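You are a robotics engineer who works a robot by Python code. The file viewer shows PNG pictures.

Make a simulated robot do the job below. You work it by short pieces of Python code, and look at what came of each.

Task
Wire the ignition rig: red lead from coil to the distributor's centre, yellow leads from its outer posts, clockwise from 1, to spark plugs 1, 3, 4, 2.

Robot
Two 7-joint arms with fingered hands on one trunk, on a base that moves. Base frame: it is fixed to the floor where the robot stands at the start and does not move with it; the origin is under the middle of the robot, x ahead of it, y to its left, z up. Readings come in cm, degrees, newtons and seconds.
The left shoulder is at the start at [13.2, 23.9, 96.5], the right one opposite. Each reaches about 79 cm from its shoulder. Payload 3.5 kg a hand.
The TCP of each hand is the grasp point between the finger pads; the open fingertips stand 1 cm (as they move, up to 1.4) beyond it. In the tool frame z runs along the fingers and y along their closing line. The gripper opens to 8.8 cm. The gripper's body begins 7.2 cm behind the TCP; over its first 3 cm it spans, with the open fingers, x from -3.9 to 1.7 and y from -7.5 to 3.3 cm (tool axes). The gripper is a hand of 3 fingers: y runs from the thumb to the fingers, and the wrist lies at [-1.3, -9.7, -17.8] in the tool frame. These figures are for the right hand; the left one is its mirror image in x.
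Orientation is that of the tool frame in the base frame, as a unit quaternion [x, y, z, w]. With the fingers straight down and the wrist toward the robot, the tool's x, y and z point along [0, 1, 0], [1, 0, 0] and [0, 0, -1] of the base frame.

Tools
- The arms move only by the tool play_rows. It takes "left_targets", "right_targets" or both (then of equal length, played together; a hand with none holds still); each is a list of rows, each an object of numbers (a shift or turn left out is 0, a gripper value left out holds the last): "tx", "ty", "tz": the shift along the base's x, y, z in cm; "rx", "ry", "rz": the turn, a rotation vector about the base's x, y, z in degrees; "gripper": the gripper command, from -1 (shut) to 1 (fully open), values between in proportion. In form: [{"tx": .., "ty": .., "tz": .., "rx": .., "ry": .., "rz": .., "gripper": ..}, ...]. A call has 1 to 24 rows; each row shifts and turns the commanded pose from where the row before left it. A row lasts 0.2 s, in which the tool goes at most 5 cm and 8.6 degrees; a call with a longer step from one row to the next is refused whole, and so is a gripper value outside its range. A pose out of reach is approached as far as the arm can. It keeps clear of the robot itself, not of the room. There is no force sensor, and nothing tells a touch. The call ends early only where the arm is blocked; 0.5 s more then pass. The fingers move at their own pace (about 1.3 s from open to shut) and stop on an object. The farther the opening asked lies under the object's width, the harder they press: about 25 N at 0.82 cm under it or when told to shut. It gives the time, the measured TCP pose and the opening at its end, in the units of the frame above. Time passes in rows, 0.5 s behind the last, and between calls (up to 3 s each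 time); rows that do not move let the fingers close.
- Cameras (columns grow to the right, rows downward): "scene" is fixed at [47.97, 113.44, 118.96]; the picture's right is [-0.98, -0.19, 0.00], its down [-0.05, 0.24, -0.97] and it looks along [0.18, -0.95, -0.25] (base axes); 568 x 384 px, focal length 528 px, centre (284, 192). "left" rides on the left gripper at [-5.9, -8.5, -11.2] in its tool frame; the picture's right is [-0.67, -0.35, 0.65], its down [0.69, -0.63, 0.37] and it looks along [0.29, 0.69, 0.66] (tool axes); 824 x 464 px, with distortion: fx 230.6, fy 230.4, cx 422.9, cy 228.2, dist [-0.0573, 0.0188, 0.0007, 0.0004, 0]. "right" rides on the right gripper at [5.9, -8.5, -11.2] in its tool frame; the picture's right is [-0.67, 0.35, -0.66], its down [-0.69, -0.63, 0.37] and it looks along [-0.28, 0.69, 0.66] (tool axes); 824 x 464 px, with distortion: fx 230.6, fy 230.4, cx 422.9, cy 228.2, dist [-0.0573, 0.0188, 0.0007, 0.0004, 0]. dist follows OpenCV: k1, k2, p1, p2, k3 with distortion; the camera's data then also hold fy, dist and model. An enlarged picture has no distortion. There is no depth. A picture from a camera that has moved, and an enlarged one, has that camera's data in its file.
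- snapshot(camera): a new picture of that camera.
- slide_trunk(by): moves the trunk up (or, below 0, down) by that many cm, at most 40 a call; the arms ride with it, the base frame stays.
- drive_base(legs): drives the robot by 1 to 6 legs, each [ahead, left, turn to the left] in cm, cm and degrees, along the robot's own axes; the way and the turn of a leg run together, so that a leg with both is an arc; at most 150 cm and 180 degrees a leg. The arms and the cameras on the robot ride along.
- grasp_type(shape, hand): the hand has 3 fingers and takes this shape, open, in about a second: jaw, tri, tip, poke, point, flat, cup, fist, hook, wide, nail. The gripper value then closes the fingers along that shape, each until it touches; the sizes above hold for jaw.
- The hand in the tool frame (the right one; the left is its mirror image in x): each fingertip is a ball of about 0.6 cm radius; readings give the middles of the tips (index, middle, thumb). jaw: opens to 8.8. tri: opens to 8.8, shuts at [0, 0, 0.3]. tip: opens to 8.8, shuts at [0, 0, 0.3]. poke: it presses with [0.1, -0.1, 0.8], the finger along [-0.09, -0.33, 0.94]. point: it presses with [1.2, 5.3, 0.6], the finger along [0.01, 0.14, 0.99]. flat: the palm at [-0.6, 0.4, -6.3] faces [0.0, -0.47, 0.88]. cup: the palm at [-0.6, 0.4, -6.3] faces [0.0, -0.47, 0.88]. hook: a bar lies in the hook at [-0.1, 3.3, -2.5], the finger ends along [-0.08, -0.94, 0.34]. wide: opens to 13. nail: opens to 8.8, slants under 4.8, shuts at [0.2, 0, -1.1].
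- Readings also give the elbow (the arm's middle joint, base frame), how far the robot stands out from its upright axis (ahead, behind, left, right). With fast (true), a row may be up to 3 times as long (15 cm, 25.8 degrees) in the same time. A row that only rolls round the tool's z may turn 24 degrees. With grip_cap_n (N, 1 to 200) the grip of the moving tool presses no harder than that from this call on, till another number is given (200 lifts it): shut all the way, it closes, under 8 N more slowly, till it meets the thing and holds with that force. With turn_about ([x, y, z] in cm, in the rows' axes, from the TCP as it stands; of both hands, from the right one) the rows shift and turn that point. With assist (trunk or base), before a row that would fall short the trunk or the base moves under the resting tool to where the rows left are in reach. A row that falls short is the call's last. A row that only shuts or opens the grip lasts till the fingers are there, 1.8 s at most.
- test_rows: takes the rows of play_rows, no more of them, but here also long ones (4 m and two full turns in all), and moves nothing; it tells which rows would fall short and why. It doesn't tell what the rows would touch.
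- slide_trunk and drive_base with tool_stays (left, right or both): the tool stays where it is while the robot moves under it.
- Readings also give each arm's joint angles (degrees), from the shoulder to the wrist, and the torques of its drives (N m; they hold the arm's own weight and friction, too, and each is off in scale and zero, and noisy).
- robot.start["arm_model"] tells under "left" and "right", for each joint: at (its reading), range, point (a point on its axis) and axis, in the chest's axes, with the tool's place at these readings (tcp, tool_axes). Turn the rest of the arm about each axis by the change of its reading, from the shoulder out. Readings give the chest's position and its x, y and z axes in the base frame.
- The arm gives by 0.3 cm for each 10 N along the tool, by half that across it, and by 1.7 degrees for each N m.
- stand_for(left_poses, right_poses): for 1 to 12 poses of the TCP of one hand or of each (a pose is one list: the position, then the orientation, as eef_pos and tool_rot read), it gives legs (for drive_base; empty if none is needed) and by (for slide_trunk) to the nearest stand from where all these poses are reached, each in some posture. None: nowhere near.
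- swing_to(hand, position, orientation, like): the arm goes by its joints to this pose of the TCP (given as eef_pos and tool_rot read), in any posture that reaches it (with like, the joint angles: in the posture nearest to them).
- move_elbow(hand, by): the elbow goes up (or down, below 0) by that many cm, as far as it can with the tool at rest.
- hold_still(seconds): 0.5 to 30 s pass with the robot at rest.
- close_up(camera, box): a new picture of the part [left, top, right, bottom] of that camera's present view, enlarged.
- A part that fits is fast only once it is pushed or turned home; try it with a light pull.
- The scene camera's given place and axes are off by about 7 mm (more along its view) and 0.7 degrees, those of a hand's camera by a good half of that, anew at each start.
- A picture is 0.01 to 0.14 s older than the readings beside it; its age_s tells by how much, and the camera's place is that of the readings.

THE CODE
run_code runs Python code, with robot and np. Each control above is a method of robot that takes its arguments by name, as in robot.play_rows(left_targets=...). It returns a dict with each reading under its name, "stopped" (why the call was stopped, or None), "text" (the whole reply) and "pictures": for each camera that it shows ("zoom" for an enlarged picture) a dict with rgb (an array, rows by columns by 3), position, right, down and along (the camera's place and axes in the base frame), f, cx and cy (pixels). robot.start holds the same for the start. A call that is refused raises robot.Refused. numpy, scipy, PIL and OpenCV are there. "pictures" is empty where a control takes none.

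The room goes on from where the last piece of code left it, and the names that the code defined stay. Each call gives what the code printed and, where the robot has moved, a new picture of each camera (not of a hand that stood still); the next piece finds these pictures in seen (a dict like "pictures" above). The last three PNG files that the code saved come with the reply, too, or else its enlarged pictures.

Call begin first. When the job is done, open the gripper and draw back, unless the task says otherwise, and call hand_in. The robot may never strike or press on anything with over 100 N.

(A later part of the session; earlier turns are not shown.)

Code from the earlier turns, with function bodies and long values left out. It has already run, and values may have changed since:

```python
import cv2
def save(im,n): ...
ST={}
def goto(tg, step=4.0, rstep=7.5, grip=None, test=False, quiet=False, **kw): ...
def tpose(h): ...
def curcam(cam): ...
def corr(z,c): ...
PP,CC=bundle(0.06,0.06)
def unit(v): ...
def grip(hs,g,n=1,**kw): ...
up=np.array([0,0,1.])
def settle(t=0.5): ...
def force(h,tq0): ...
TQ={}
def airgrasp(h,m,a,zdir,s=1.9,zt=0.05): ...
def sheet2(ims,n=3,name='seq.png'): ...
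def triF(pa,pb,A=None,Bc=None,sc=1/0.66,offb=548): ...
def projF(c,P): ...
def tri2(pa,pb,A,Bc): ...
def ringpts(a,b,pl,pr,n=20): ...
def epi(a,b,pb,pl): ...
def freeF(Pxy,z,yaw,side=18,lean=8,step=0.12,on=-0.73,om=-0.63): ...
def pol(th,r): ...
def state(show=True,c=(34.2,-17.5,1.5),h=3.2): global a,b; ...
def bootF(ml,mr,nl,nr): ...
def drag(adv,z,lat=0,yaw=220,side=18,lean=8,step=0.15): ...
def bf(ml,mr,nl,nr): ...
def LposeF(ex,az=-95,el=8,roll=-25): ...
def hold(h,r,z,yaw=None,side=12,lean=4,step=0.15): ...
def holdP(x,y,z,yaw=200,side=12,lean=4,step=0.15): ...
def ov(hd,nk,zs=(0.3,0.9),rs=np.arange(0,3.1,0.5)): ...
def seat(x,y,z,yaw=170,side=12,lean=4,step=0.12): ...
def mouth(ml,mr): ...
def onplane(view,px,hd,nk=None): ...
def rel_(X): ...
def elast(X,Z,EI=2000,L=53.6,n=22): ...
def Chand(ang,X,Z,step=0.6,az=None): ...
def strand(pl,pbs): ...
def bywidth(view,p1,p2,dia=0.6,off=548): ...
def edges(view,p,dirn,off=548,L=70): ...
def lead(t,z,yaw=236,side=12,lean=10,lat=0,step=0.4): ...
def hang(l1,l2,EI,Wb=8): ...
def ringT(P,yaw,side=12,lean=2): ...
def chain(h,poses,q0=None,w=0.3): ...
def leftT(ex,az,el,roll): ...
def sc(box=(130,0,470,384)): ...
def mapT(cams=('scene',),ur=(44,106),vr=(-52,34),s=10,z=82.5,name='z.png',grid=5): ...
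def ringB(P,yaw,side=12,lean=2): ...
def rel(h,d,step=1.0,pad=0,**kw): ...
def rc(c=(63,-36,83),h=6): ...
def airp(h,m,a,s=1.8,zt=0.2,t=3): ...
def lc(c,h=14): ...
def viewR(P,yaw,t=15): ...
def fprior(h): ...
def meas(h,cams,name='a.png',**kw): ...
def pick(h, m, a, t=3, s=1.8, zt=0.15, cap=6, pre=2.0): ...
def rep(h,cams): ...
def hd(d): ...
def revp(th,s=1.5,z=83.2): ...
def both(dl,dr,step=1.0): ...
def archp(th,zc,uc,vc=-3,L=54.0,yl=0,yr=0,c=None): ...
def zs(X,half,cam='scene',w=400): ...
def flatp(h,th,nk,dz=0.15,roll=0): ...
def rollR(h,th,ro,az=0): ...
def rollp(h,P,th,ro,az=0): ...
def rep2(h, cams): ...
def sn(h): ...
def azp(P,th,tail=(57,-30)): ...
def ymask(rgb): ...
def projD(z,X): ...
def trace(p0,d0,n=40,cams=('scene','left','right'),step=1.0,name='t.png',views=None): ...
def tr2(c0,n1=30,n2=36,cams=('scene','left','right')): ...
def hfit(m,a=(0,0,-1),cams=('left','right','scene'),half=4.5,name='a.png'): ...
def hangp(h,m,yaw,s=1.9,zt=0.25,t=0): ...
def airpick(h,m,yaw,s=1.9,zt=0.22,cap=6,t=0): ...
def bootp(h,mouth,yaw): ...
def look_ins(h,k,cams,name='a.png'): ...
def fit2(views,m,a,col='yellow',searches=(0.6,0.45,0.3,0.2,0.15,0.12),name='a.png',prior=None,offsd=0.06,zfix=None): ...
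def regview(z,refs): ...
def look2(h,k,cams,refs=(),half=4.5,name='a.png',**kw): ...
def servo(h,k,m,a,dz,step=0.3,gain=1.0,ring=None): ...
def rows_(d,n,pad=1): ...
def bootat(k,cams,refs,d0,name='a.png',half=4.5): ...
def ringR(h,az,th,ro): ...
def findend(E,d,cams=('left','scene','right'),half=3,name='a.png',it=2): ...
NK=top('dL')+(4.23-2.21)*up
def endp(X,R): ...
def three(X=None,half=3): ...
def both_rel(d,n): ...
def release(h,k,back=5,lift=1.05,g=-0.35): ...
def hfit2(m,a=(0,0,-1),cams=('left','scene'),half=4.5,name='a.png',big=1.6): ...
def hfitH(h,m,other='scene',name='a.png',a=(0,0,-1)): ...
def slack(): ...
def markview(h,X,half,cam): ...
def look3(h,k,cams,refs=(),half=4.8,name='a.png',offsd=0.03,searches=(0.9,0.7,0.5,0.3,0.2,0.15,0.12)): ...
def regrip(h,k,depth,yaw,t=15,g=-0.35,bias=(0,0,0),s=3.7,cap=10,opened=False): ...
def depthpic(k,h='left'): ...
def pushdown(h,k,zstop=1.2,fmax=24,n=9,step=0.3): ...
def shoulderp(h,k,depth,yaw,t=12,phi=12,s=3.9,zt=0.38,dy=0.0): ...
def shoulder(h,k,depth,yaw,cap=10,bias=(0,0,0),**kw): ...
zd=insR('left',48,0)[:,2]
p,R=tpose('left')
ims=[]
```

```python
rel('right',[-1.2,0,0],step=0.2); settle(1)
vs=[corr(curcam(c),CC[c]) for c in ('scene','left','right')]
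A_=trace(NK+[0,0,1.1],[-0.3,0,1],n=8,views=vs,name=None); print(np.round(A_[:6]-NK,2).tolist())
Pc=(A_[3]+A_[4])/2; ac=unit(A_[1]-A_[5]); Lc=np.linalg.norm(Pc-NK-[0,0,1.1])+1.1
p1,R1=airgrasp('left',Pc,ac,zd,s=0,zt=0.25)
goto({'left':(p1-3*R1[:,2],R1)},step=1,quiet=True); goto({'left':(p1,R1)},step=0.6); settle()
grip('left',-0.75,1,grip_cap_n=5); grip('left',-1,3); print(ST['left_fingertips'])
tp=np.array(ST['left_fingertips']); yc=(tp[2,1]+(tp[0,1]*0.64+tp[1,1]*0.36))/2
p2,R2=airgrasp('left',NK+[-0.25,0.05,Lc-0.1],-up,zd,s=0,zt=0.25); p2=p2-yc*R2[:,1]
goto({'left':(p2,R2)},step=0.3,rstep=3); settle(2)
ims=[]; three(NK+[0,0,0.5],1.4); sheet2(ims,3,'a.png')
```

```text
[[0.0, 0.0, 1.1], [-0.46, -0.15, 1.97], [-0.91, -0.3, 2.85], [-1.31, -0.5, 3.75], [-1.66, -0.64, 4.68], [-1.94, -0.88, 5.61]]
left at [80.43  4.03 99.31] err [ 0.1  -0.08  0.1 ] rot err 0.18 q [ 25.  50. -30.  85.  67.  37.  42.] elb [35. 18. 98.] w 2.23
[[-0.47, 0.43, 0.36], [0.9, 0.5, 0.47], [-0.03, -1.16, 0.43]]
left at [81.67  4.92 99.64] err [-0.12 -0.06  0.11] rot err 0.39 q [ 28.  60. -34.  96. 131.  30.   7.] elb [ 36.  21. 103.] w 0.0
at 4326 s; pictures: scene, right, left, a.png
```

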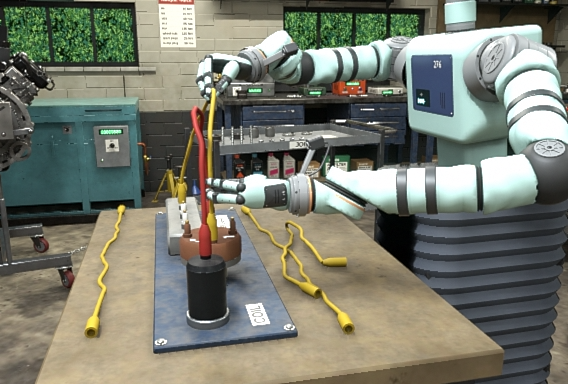

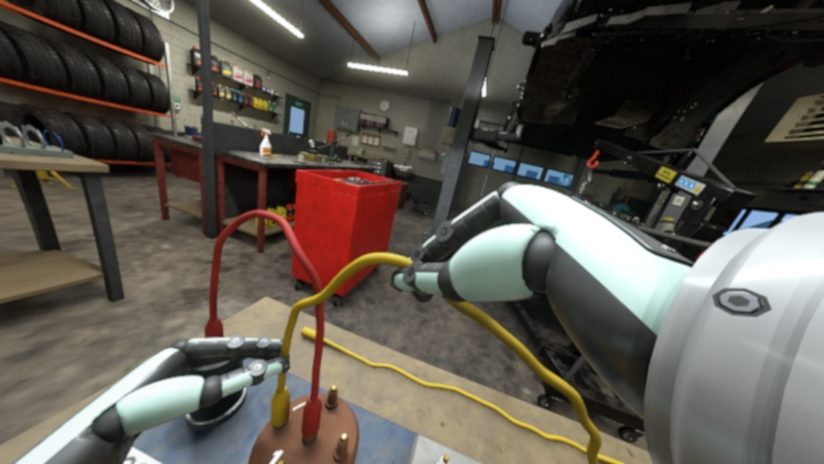

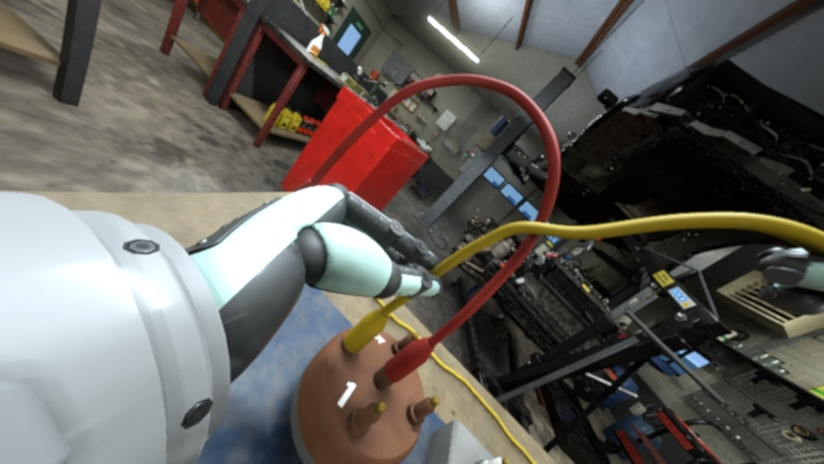

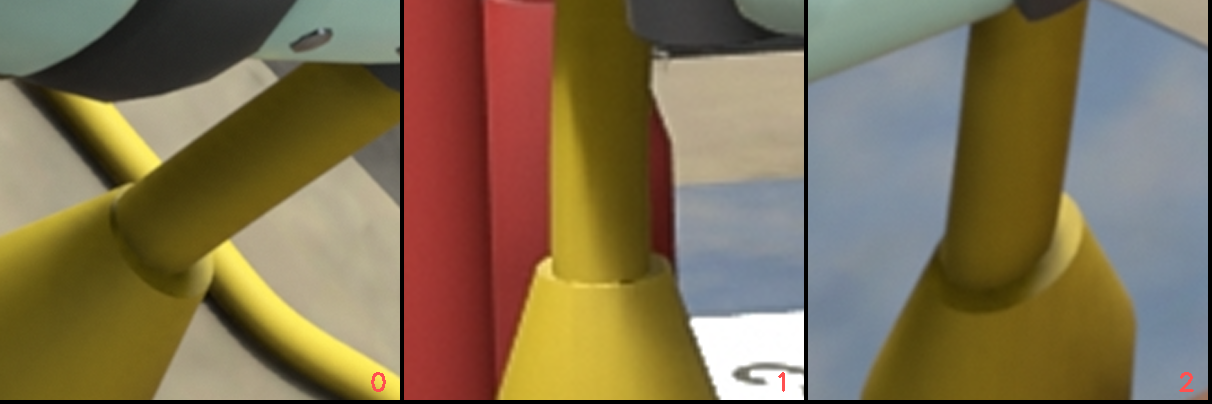

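```python
import inspect
ims=[]; three(NK,3); 
z=robot.snapshot(camera='scene')['pictures']['scene']['rgb']; save(cv2.resize(z,None,fx=2,fy=2,interpolation=cv2.INTER_CUBIC),'sc.png')
sheet2(ims,3)
z=robot.snapshot(camera='right')['pictures']['right']['rgb']; save(z,'r.png')
print(tpose('left')[0],tpose('right')[0])
```

```text
[81.68  4.93 99.64] [ 80.96  -6.23 112.62]
at 4326 s; pictures: sc.png, seq.png, r.png
```

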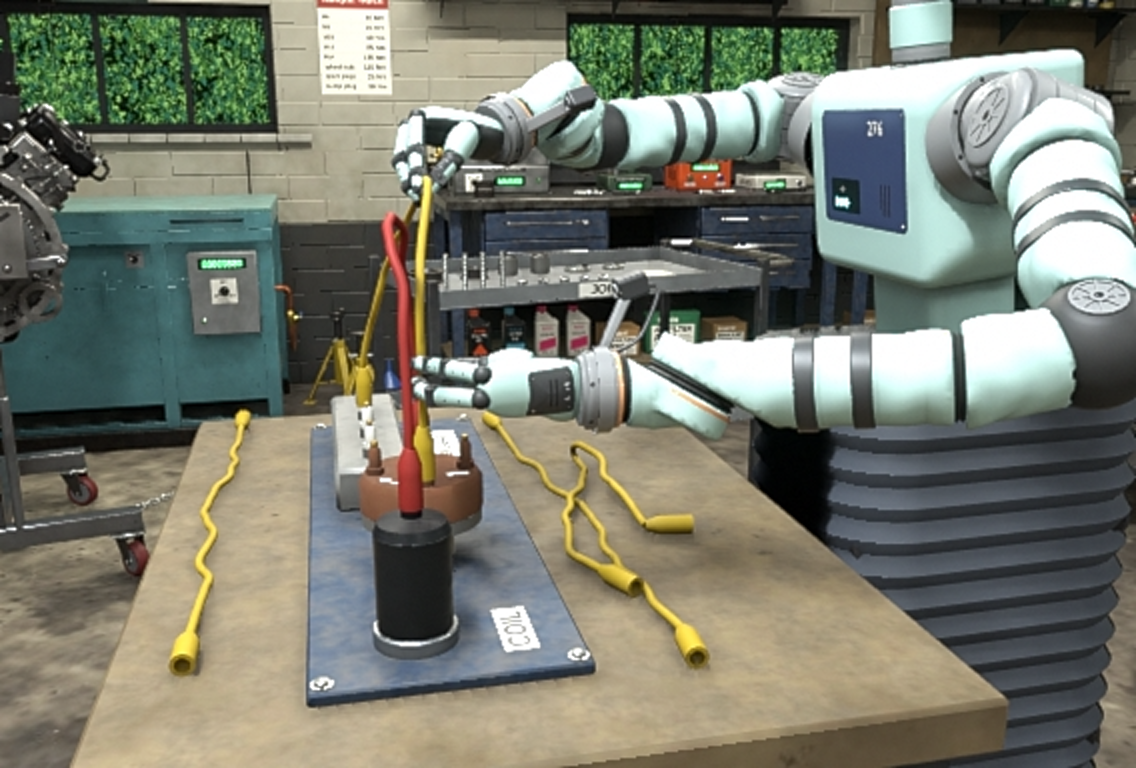

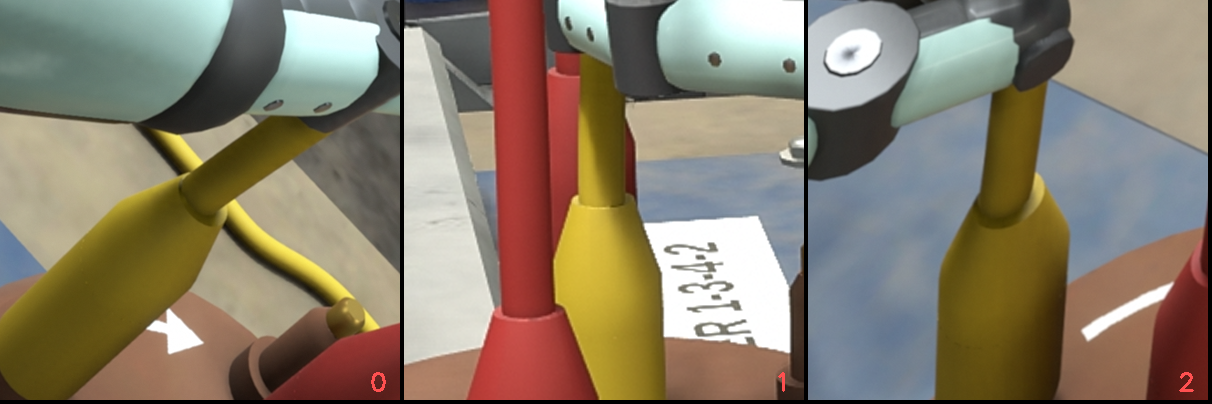

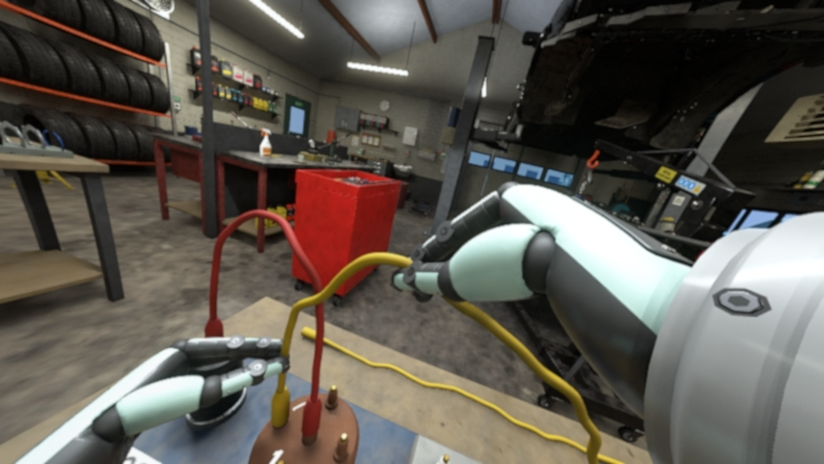

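```python
rel('left',[0,0.15,0],step=0.1,pad=3); robot.hold_still(seconds=2)
ims=[]; zs(NK,3,'scene'); zs(NK,3,'right')
for g in (-0.85,-0.75,-0.5): grip('left',g,2)
p,R=tpose('left'); goto({'left':(p-4*R[:,2],R)},step=1,quiet=True); settle()
zs(NK,3,'scene'); zs(NK,3,'right'); zs(NK,3,'left')
sheet2(ims,3)
```

```text
at 4334 s; pictures: scene, left, seq.png
```

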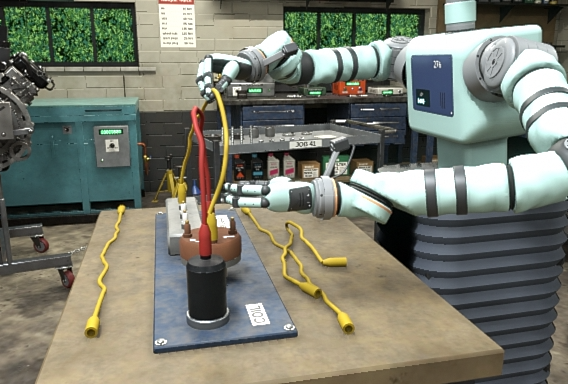

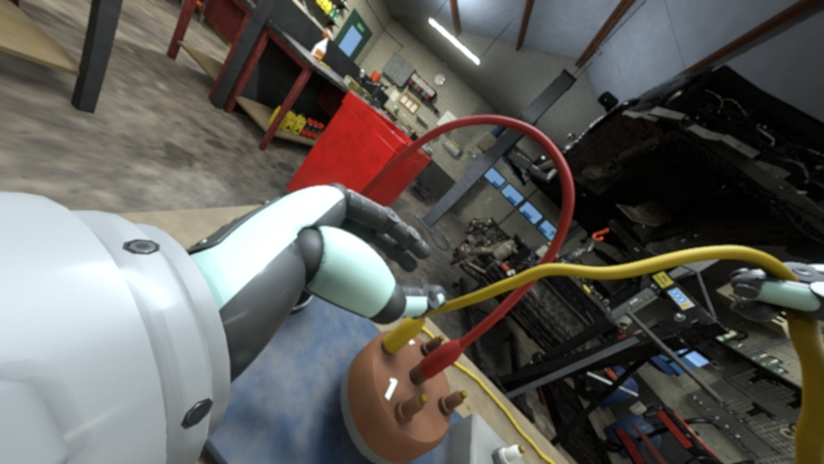

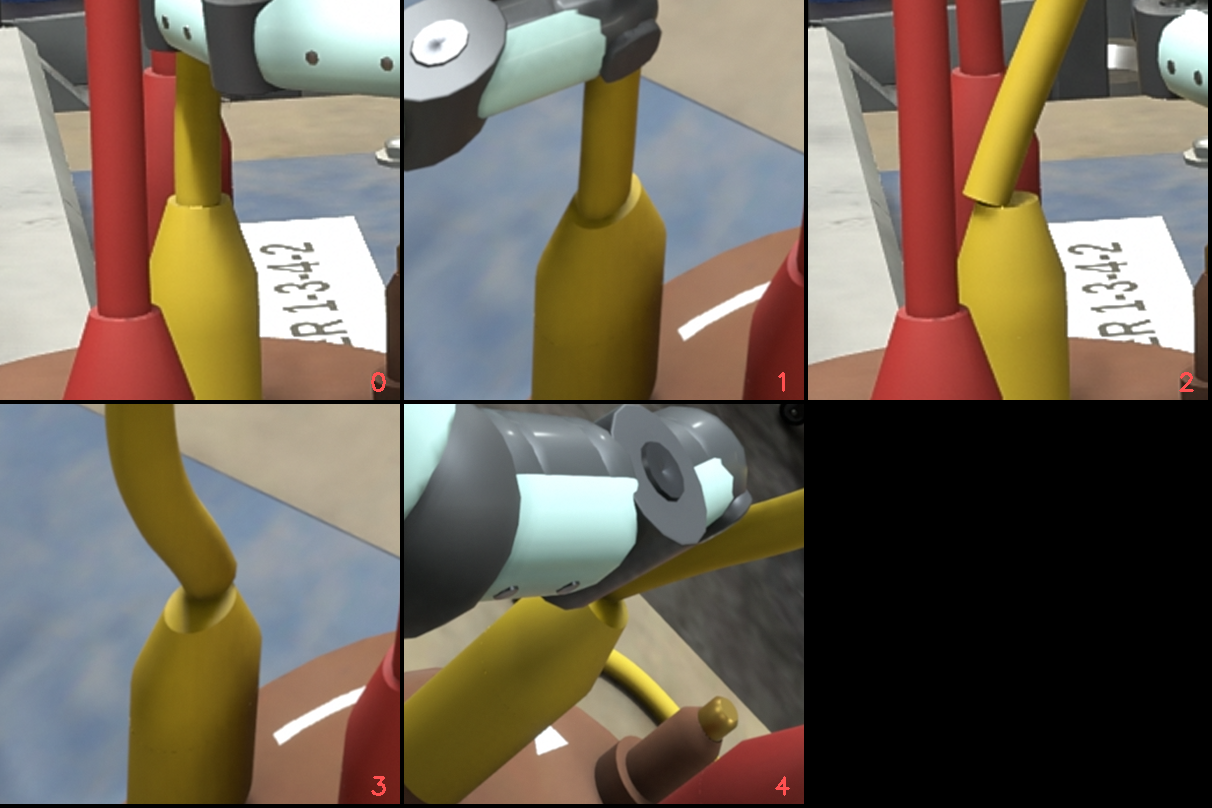

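```python
p,R=tpose('left'); goto({'left':(p-6*R[:,2],R)},step=2,quiet=True)
p,R=tpose('right'); print(R.round(2))
goto({'right':(np.array([84.5,-7.5,111.8]),R)},step=0.6); settle()
ims=[]; three(NK,3); zs([83,-4,106],12,'scene'); zs([83,-4,106],12,'left');  zs([83,-4,106],12,'right'); sheet2(ims,3)
print(np.linalg.norm(tpose('right')[0]-NK))
```

```text
[[-0.28  0.88  0.38]
 [ 0.77 -0.02  0.64]
 [ 0.57  0.47 -0.67]]
right at [ 84.39  -7.67 111.89] err [-0.11 -0.17  0.09] rot err 0.26 q [ 93.  14. -66.  63.  34. -47. 113.] elb [ 55. -45. 117.] w 0.03
20.77950153342449
at 4337 s; pictures: scene, right, left, seq.png
```

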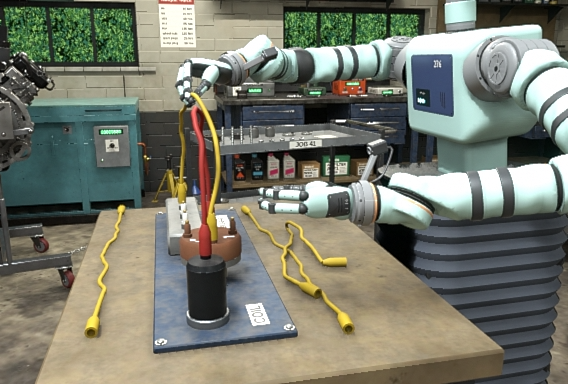

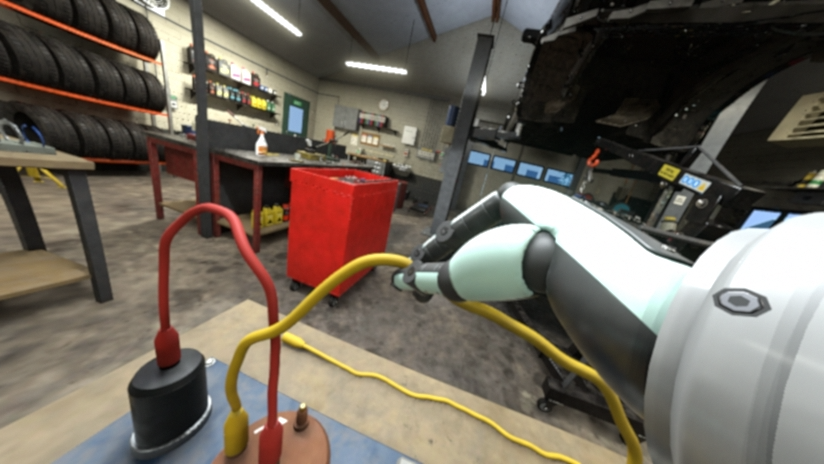

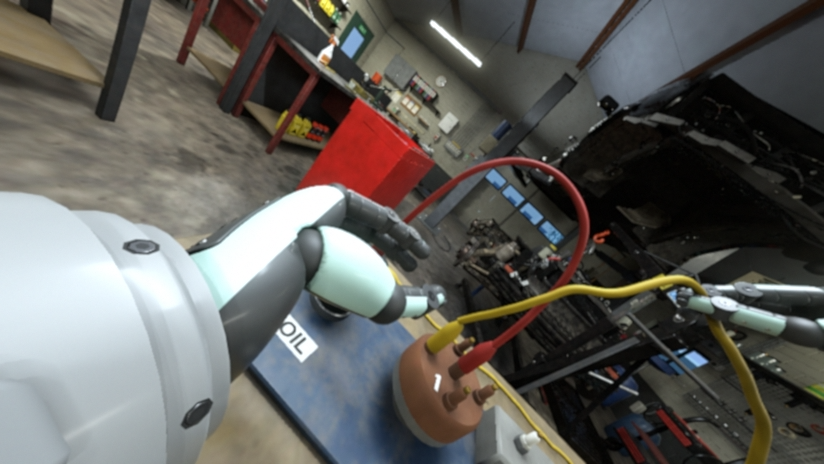

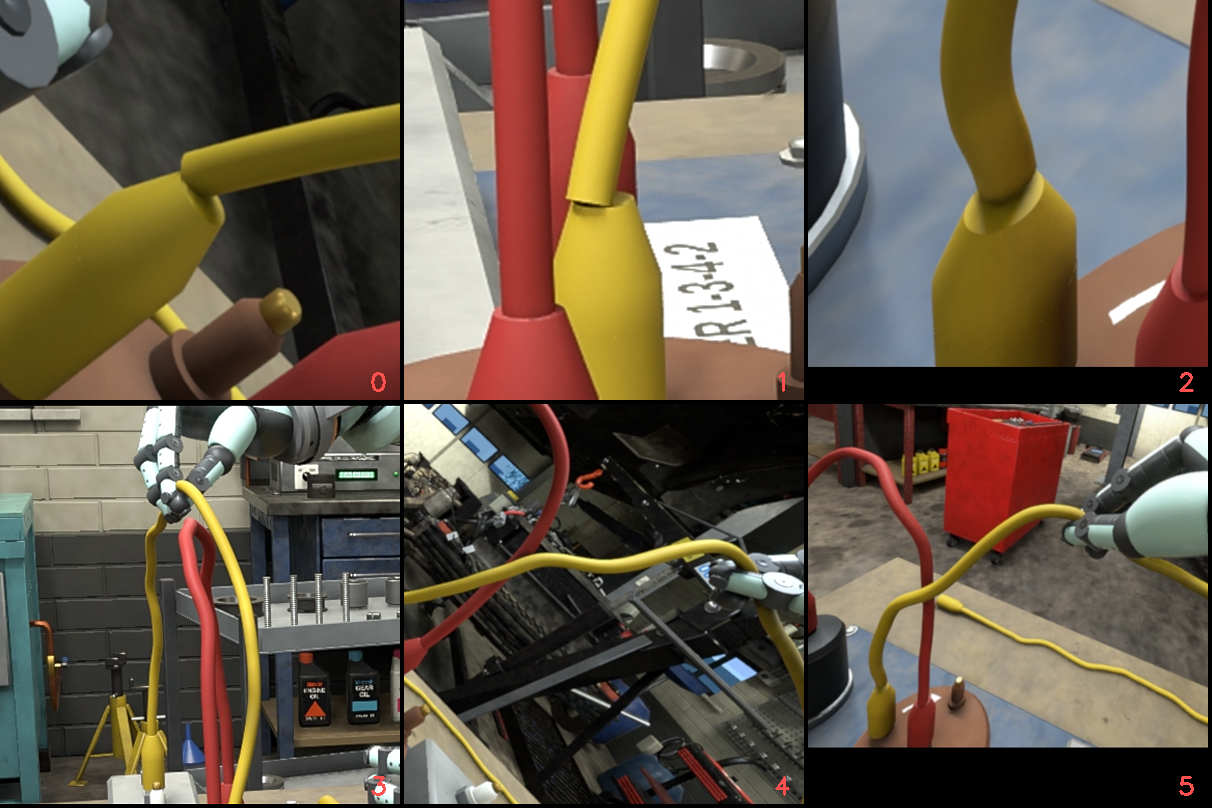

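```python
p,R=tpose('right')
goto({'right':(np.array([87.3,-8.0,110.8]),R)},step=0.6); settle()
print(np.linalg.norm(tpose('right')[0]-NK))
ims=[]; zs([83,-4,106],12,'scene'); zs([83,-4,106],14,'right'); zs(NK,3,'scene')
for g in (-0.9,-0.8,-0.65,-0.4,0.0): grip('right',g,2)
settle()
zs([83,-4,106],12,'scene'); zs([83,-4,106],14,'right'); zs(NK,3,'scene'); sheet2(ims,3)
```

```text
right at [ 87.31  -8.15 110.84] err [ 0.01 -0.15  0.04] rot err 0.20 q [ 94.  12. -67.  53.  35. -39. 108.] elb [ 55. -44. 117.] w 0.03
20.814169554591434
at 4344 s; pictures: scene, right, seq.png
```

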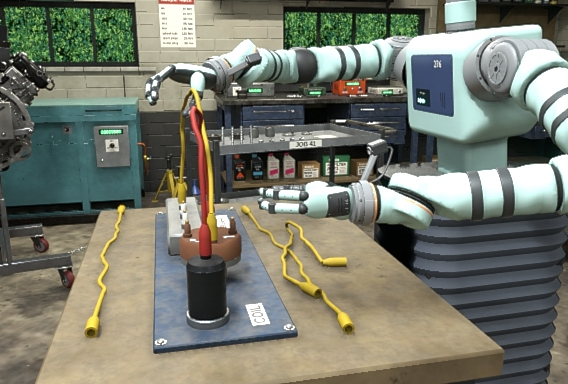

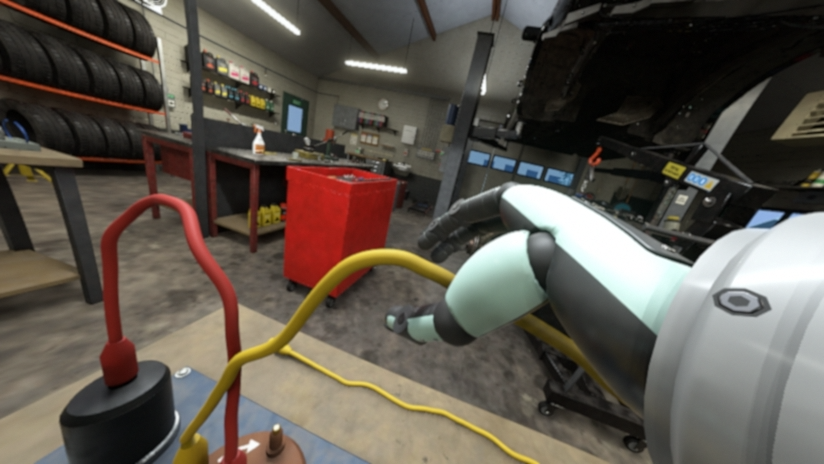

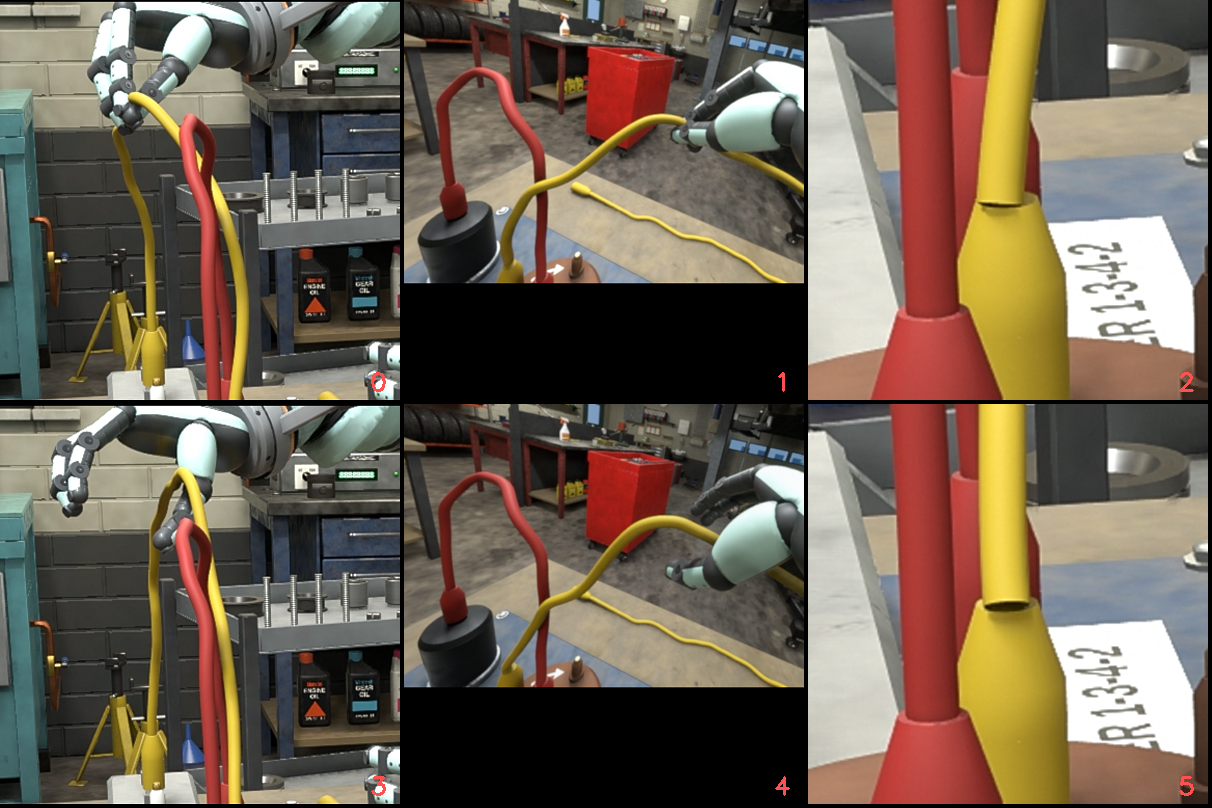

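```python
ims=[]
grip('right',0.5,2)
for i in range(3):
    rel('right',[-1.0,0,0.5],step=0.5,pad=2)
    zs([83,-4,106],12,'scene'); zs([83,-4,108],14,'left')
sheet2(ims,3)
```

```text
at 4349 s; pictures: scene, right, seq.png
```

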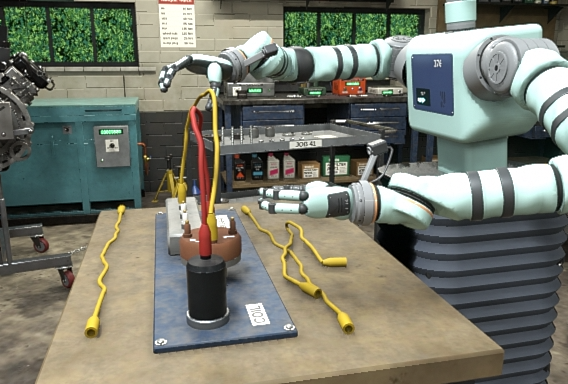

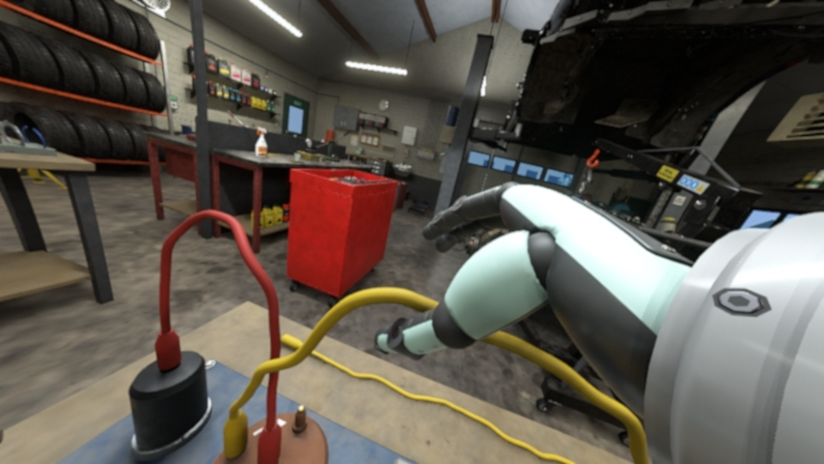

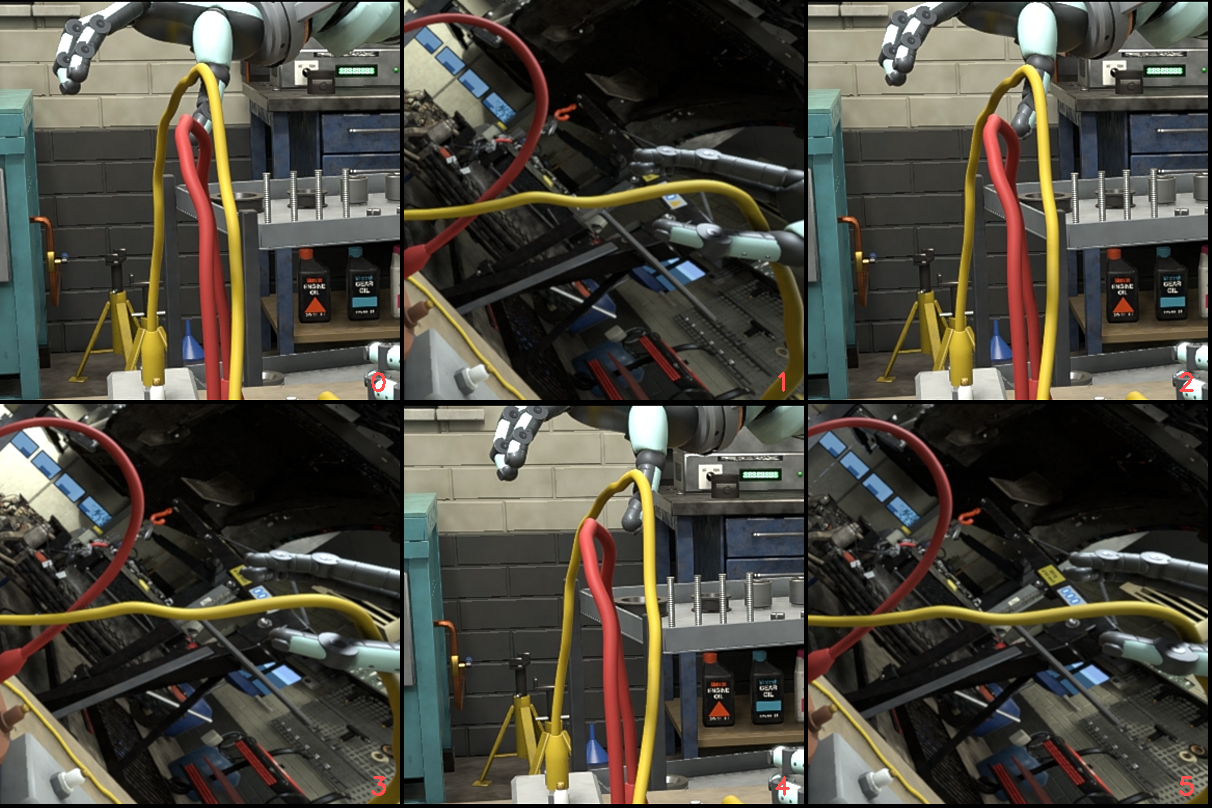

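```python
ims=[]
p,R=tpose('right'); print(p, ST['right_fingertips'] if 'right_fingertips' in ST else [k_ for k_ in ST if 'right' in k_])
for d in ([3,0,-1.5],[3,-1,-1],[3,-1,-1]):
    rel('right',d,step=0.7,pad=2)
    zs([85,-4,104],13,'scene'); zs(NK,3,'scene')
print(tpose('right')[0],np.round(ST['right_joint angles']))
sheet2(ims,3)
```

```text
[ 84.35  -7.86 112.51] [[0.46, 3.85, 0.3], [-0.83, 3.91, 0.25], [0.01, -3.96, 0.32]]
!! ['right hand out of reach, approached as far as the arm can: row 5 (row 5: the arm is stretched; short by 0.7 cm and 0.0 degrees)']
STOPPED short
[ 92.73  -9.83 109.05] [100.  -3. -68.  12.  72. -15.  57.]
at 4353 s; pictures: scene, right, seq.png
```

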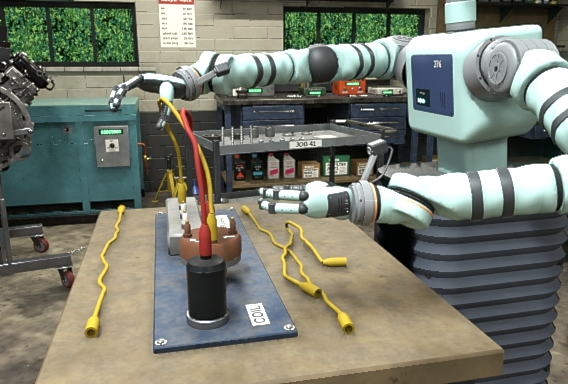

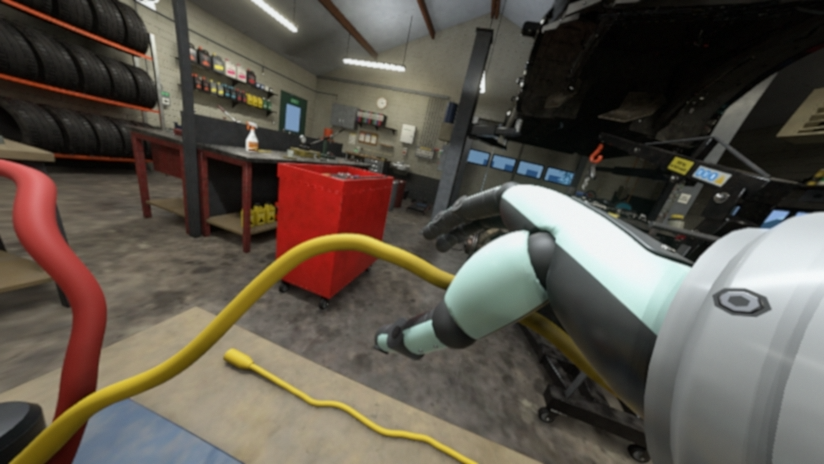

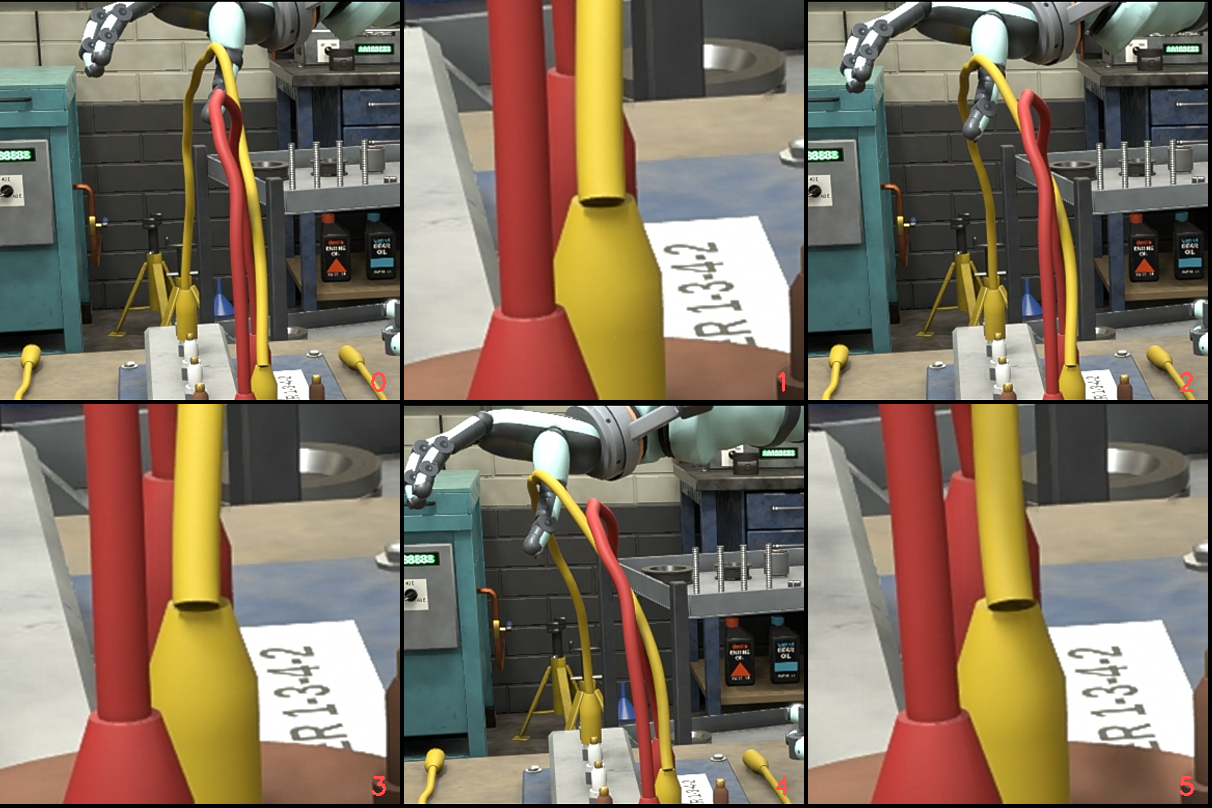

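```python
ims=[]
robot.hold_still(seconds=3)
for d in ([-2.5,0,0.5],[-2.5,0,0.5],[-2.5,0,0.5]):
    rel('right',d,step=0.5,pad=4)
    zs([85,-4,104],13,'scene'); sn('right')
print(tpose('right')[0],np.round(ST['right_joint angles']))
sheet2(ims,3)
```

```text
[ 85.38  -9.92 110.49] [ 94.  18. -71.  66.  33. -44. 117.]
at 4362 s; pictures: scene, right, seq.png
```

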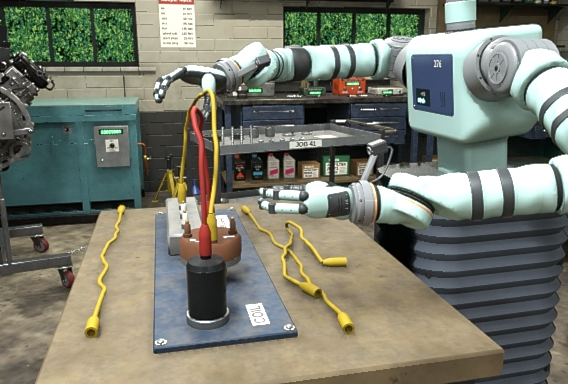

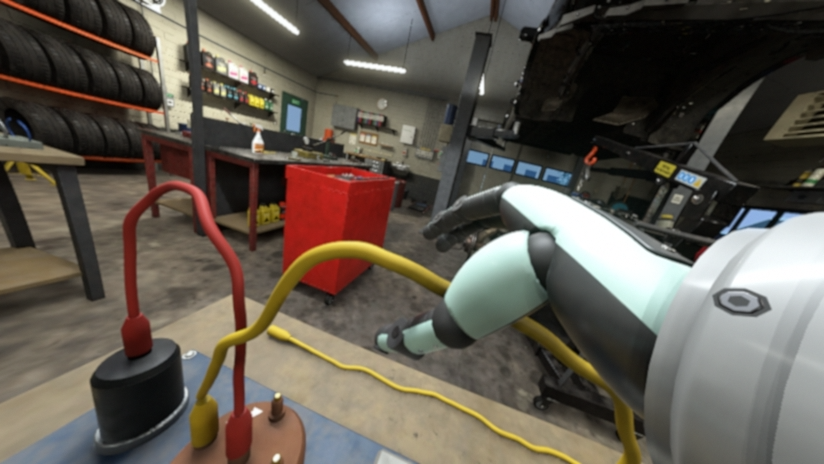

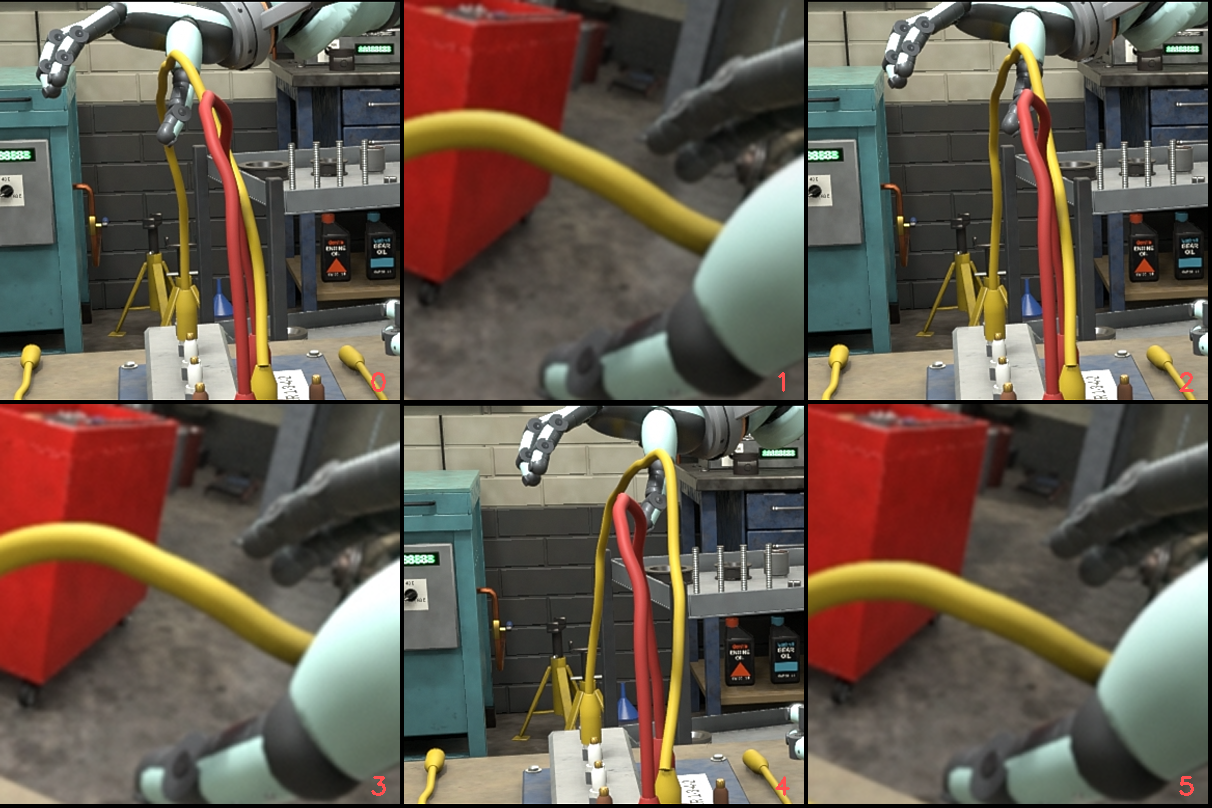

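```python
ims=[]
for d in ([-3,0,0],[-3,0,0],[-3,0,-0.5]):
    rel('right',d,step=0.5,pad=4)
    zs([80,-4,104],13,'scene'); zs(NK,3,'scene')
print(tpose('right')[0],np.round(ST['right_joint angles']))
sheet2(ims,3)
```

```text
[ 76.27  -9.93 110.09] [ 88.  23. -68.  92.  32. -67. 130.]
at 4369 s; pictures: scene, right, seq.png
```

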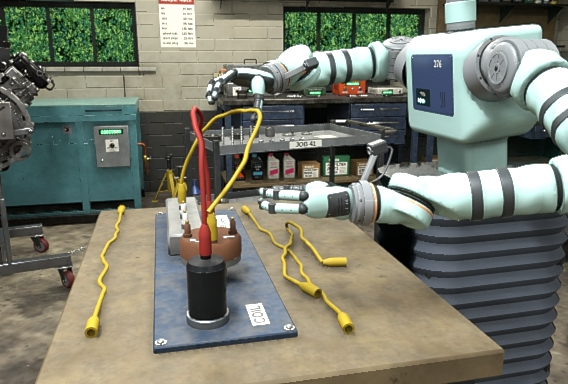

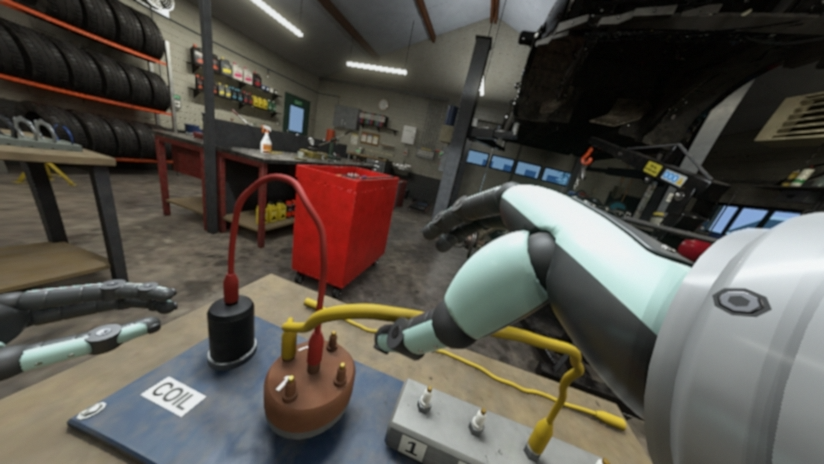

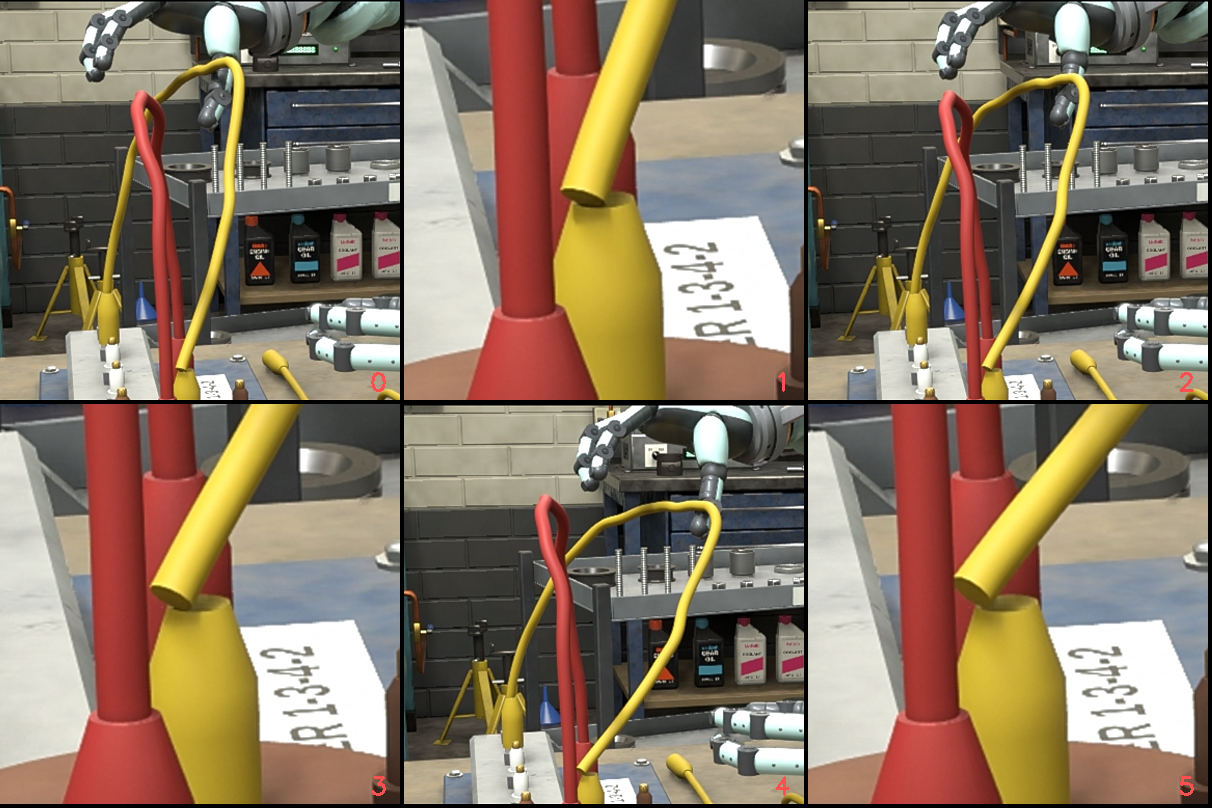

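```python
ims=[]
p,R=tpose('left'); goto({'left':(p+np.array([-6,6,3]),R)},step=2,quiet=True)
for d in ([-2,0,-2],[-2,0,-2.5],[-1.5,0,-2.5]):
    rel('right',d,step=0.6,pad=4)
    zs([78,-4,100],14,'scene'); zs([76,-8,100],16,'left')
print(tpose('right')[0],np.round(ST['right_joint angles']))
sheet2(ims,3)
```

```text
[ 70.69  -9.83 102.97] [ 79.  21. -72. 101.  23. -76. 138.]
at 4377 s; pictures: scene, right, left, seq.png
```

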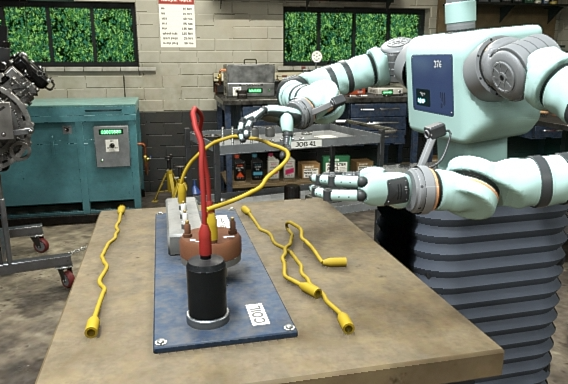

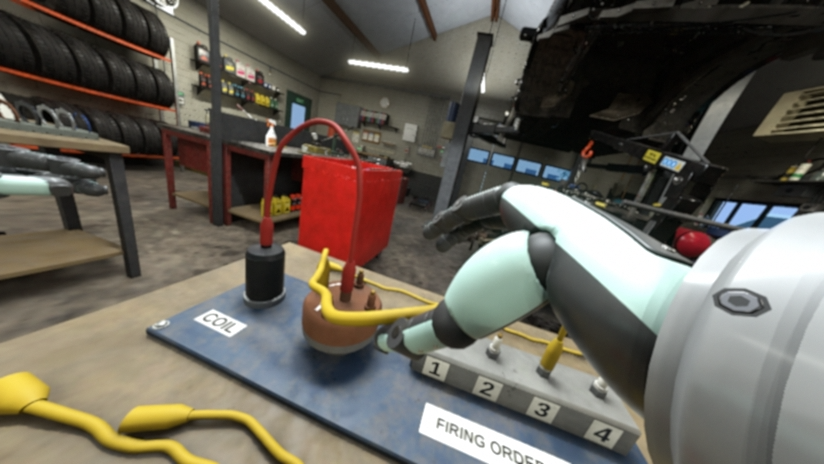

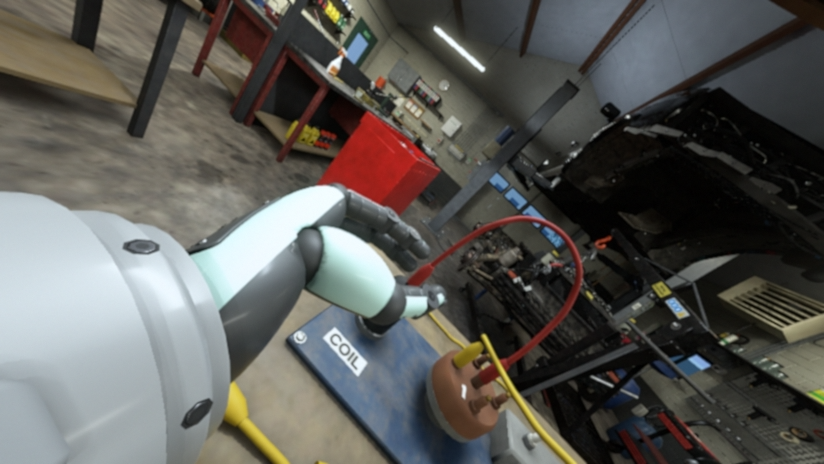

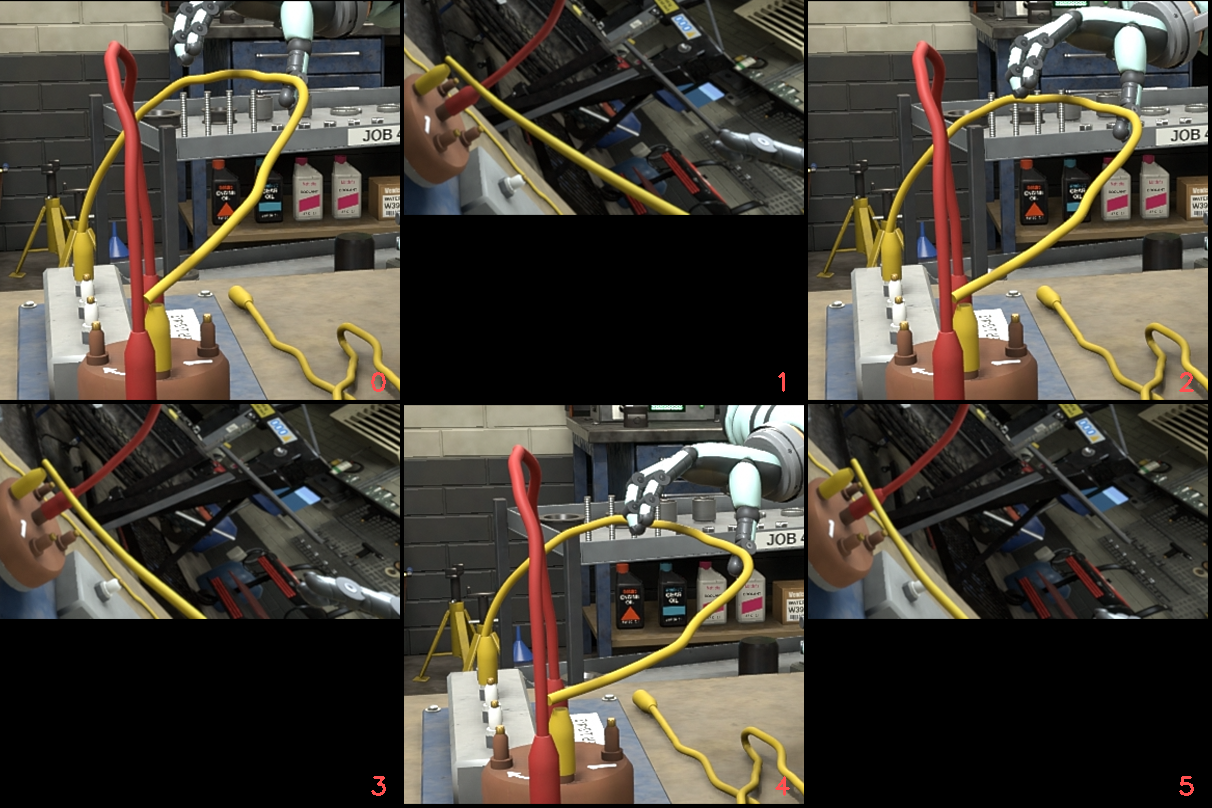

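```python
ims=[]
for d in ([-1,0,-3],[-1,0,-3],[-1,0,-2.5]):
    rel('right',d,step=0.6,pad=4)
    zs([76,-4,96],14,'scene'); zs([76,-8,96],14,'right')
print(tpose('right')[0],np.round(ST['right_joint angles']))
sheet2(ims,3)
```

```text
[67.74 -9.79 94.47] [ 70.  18. -79.  99.   9. -76. 145.]
at 4383 s; pictures: scene, right, seq.png
```

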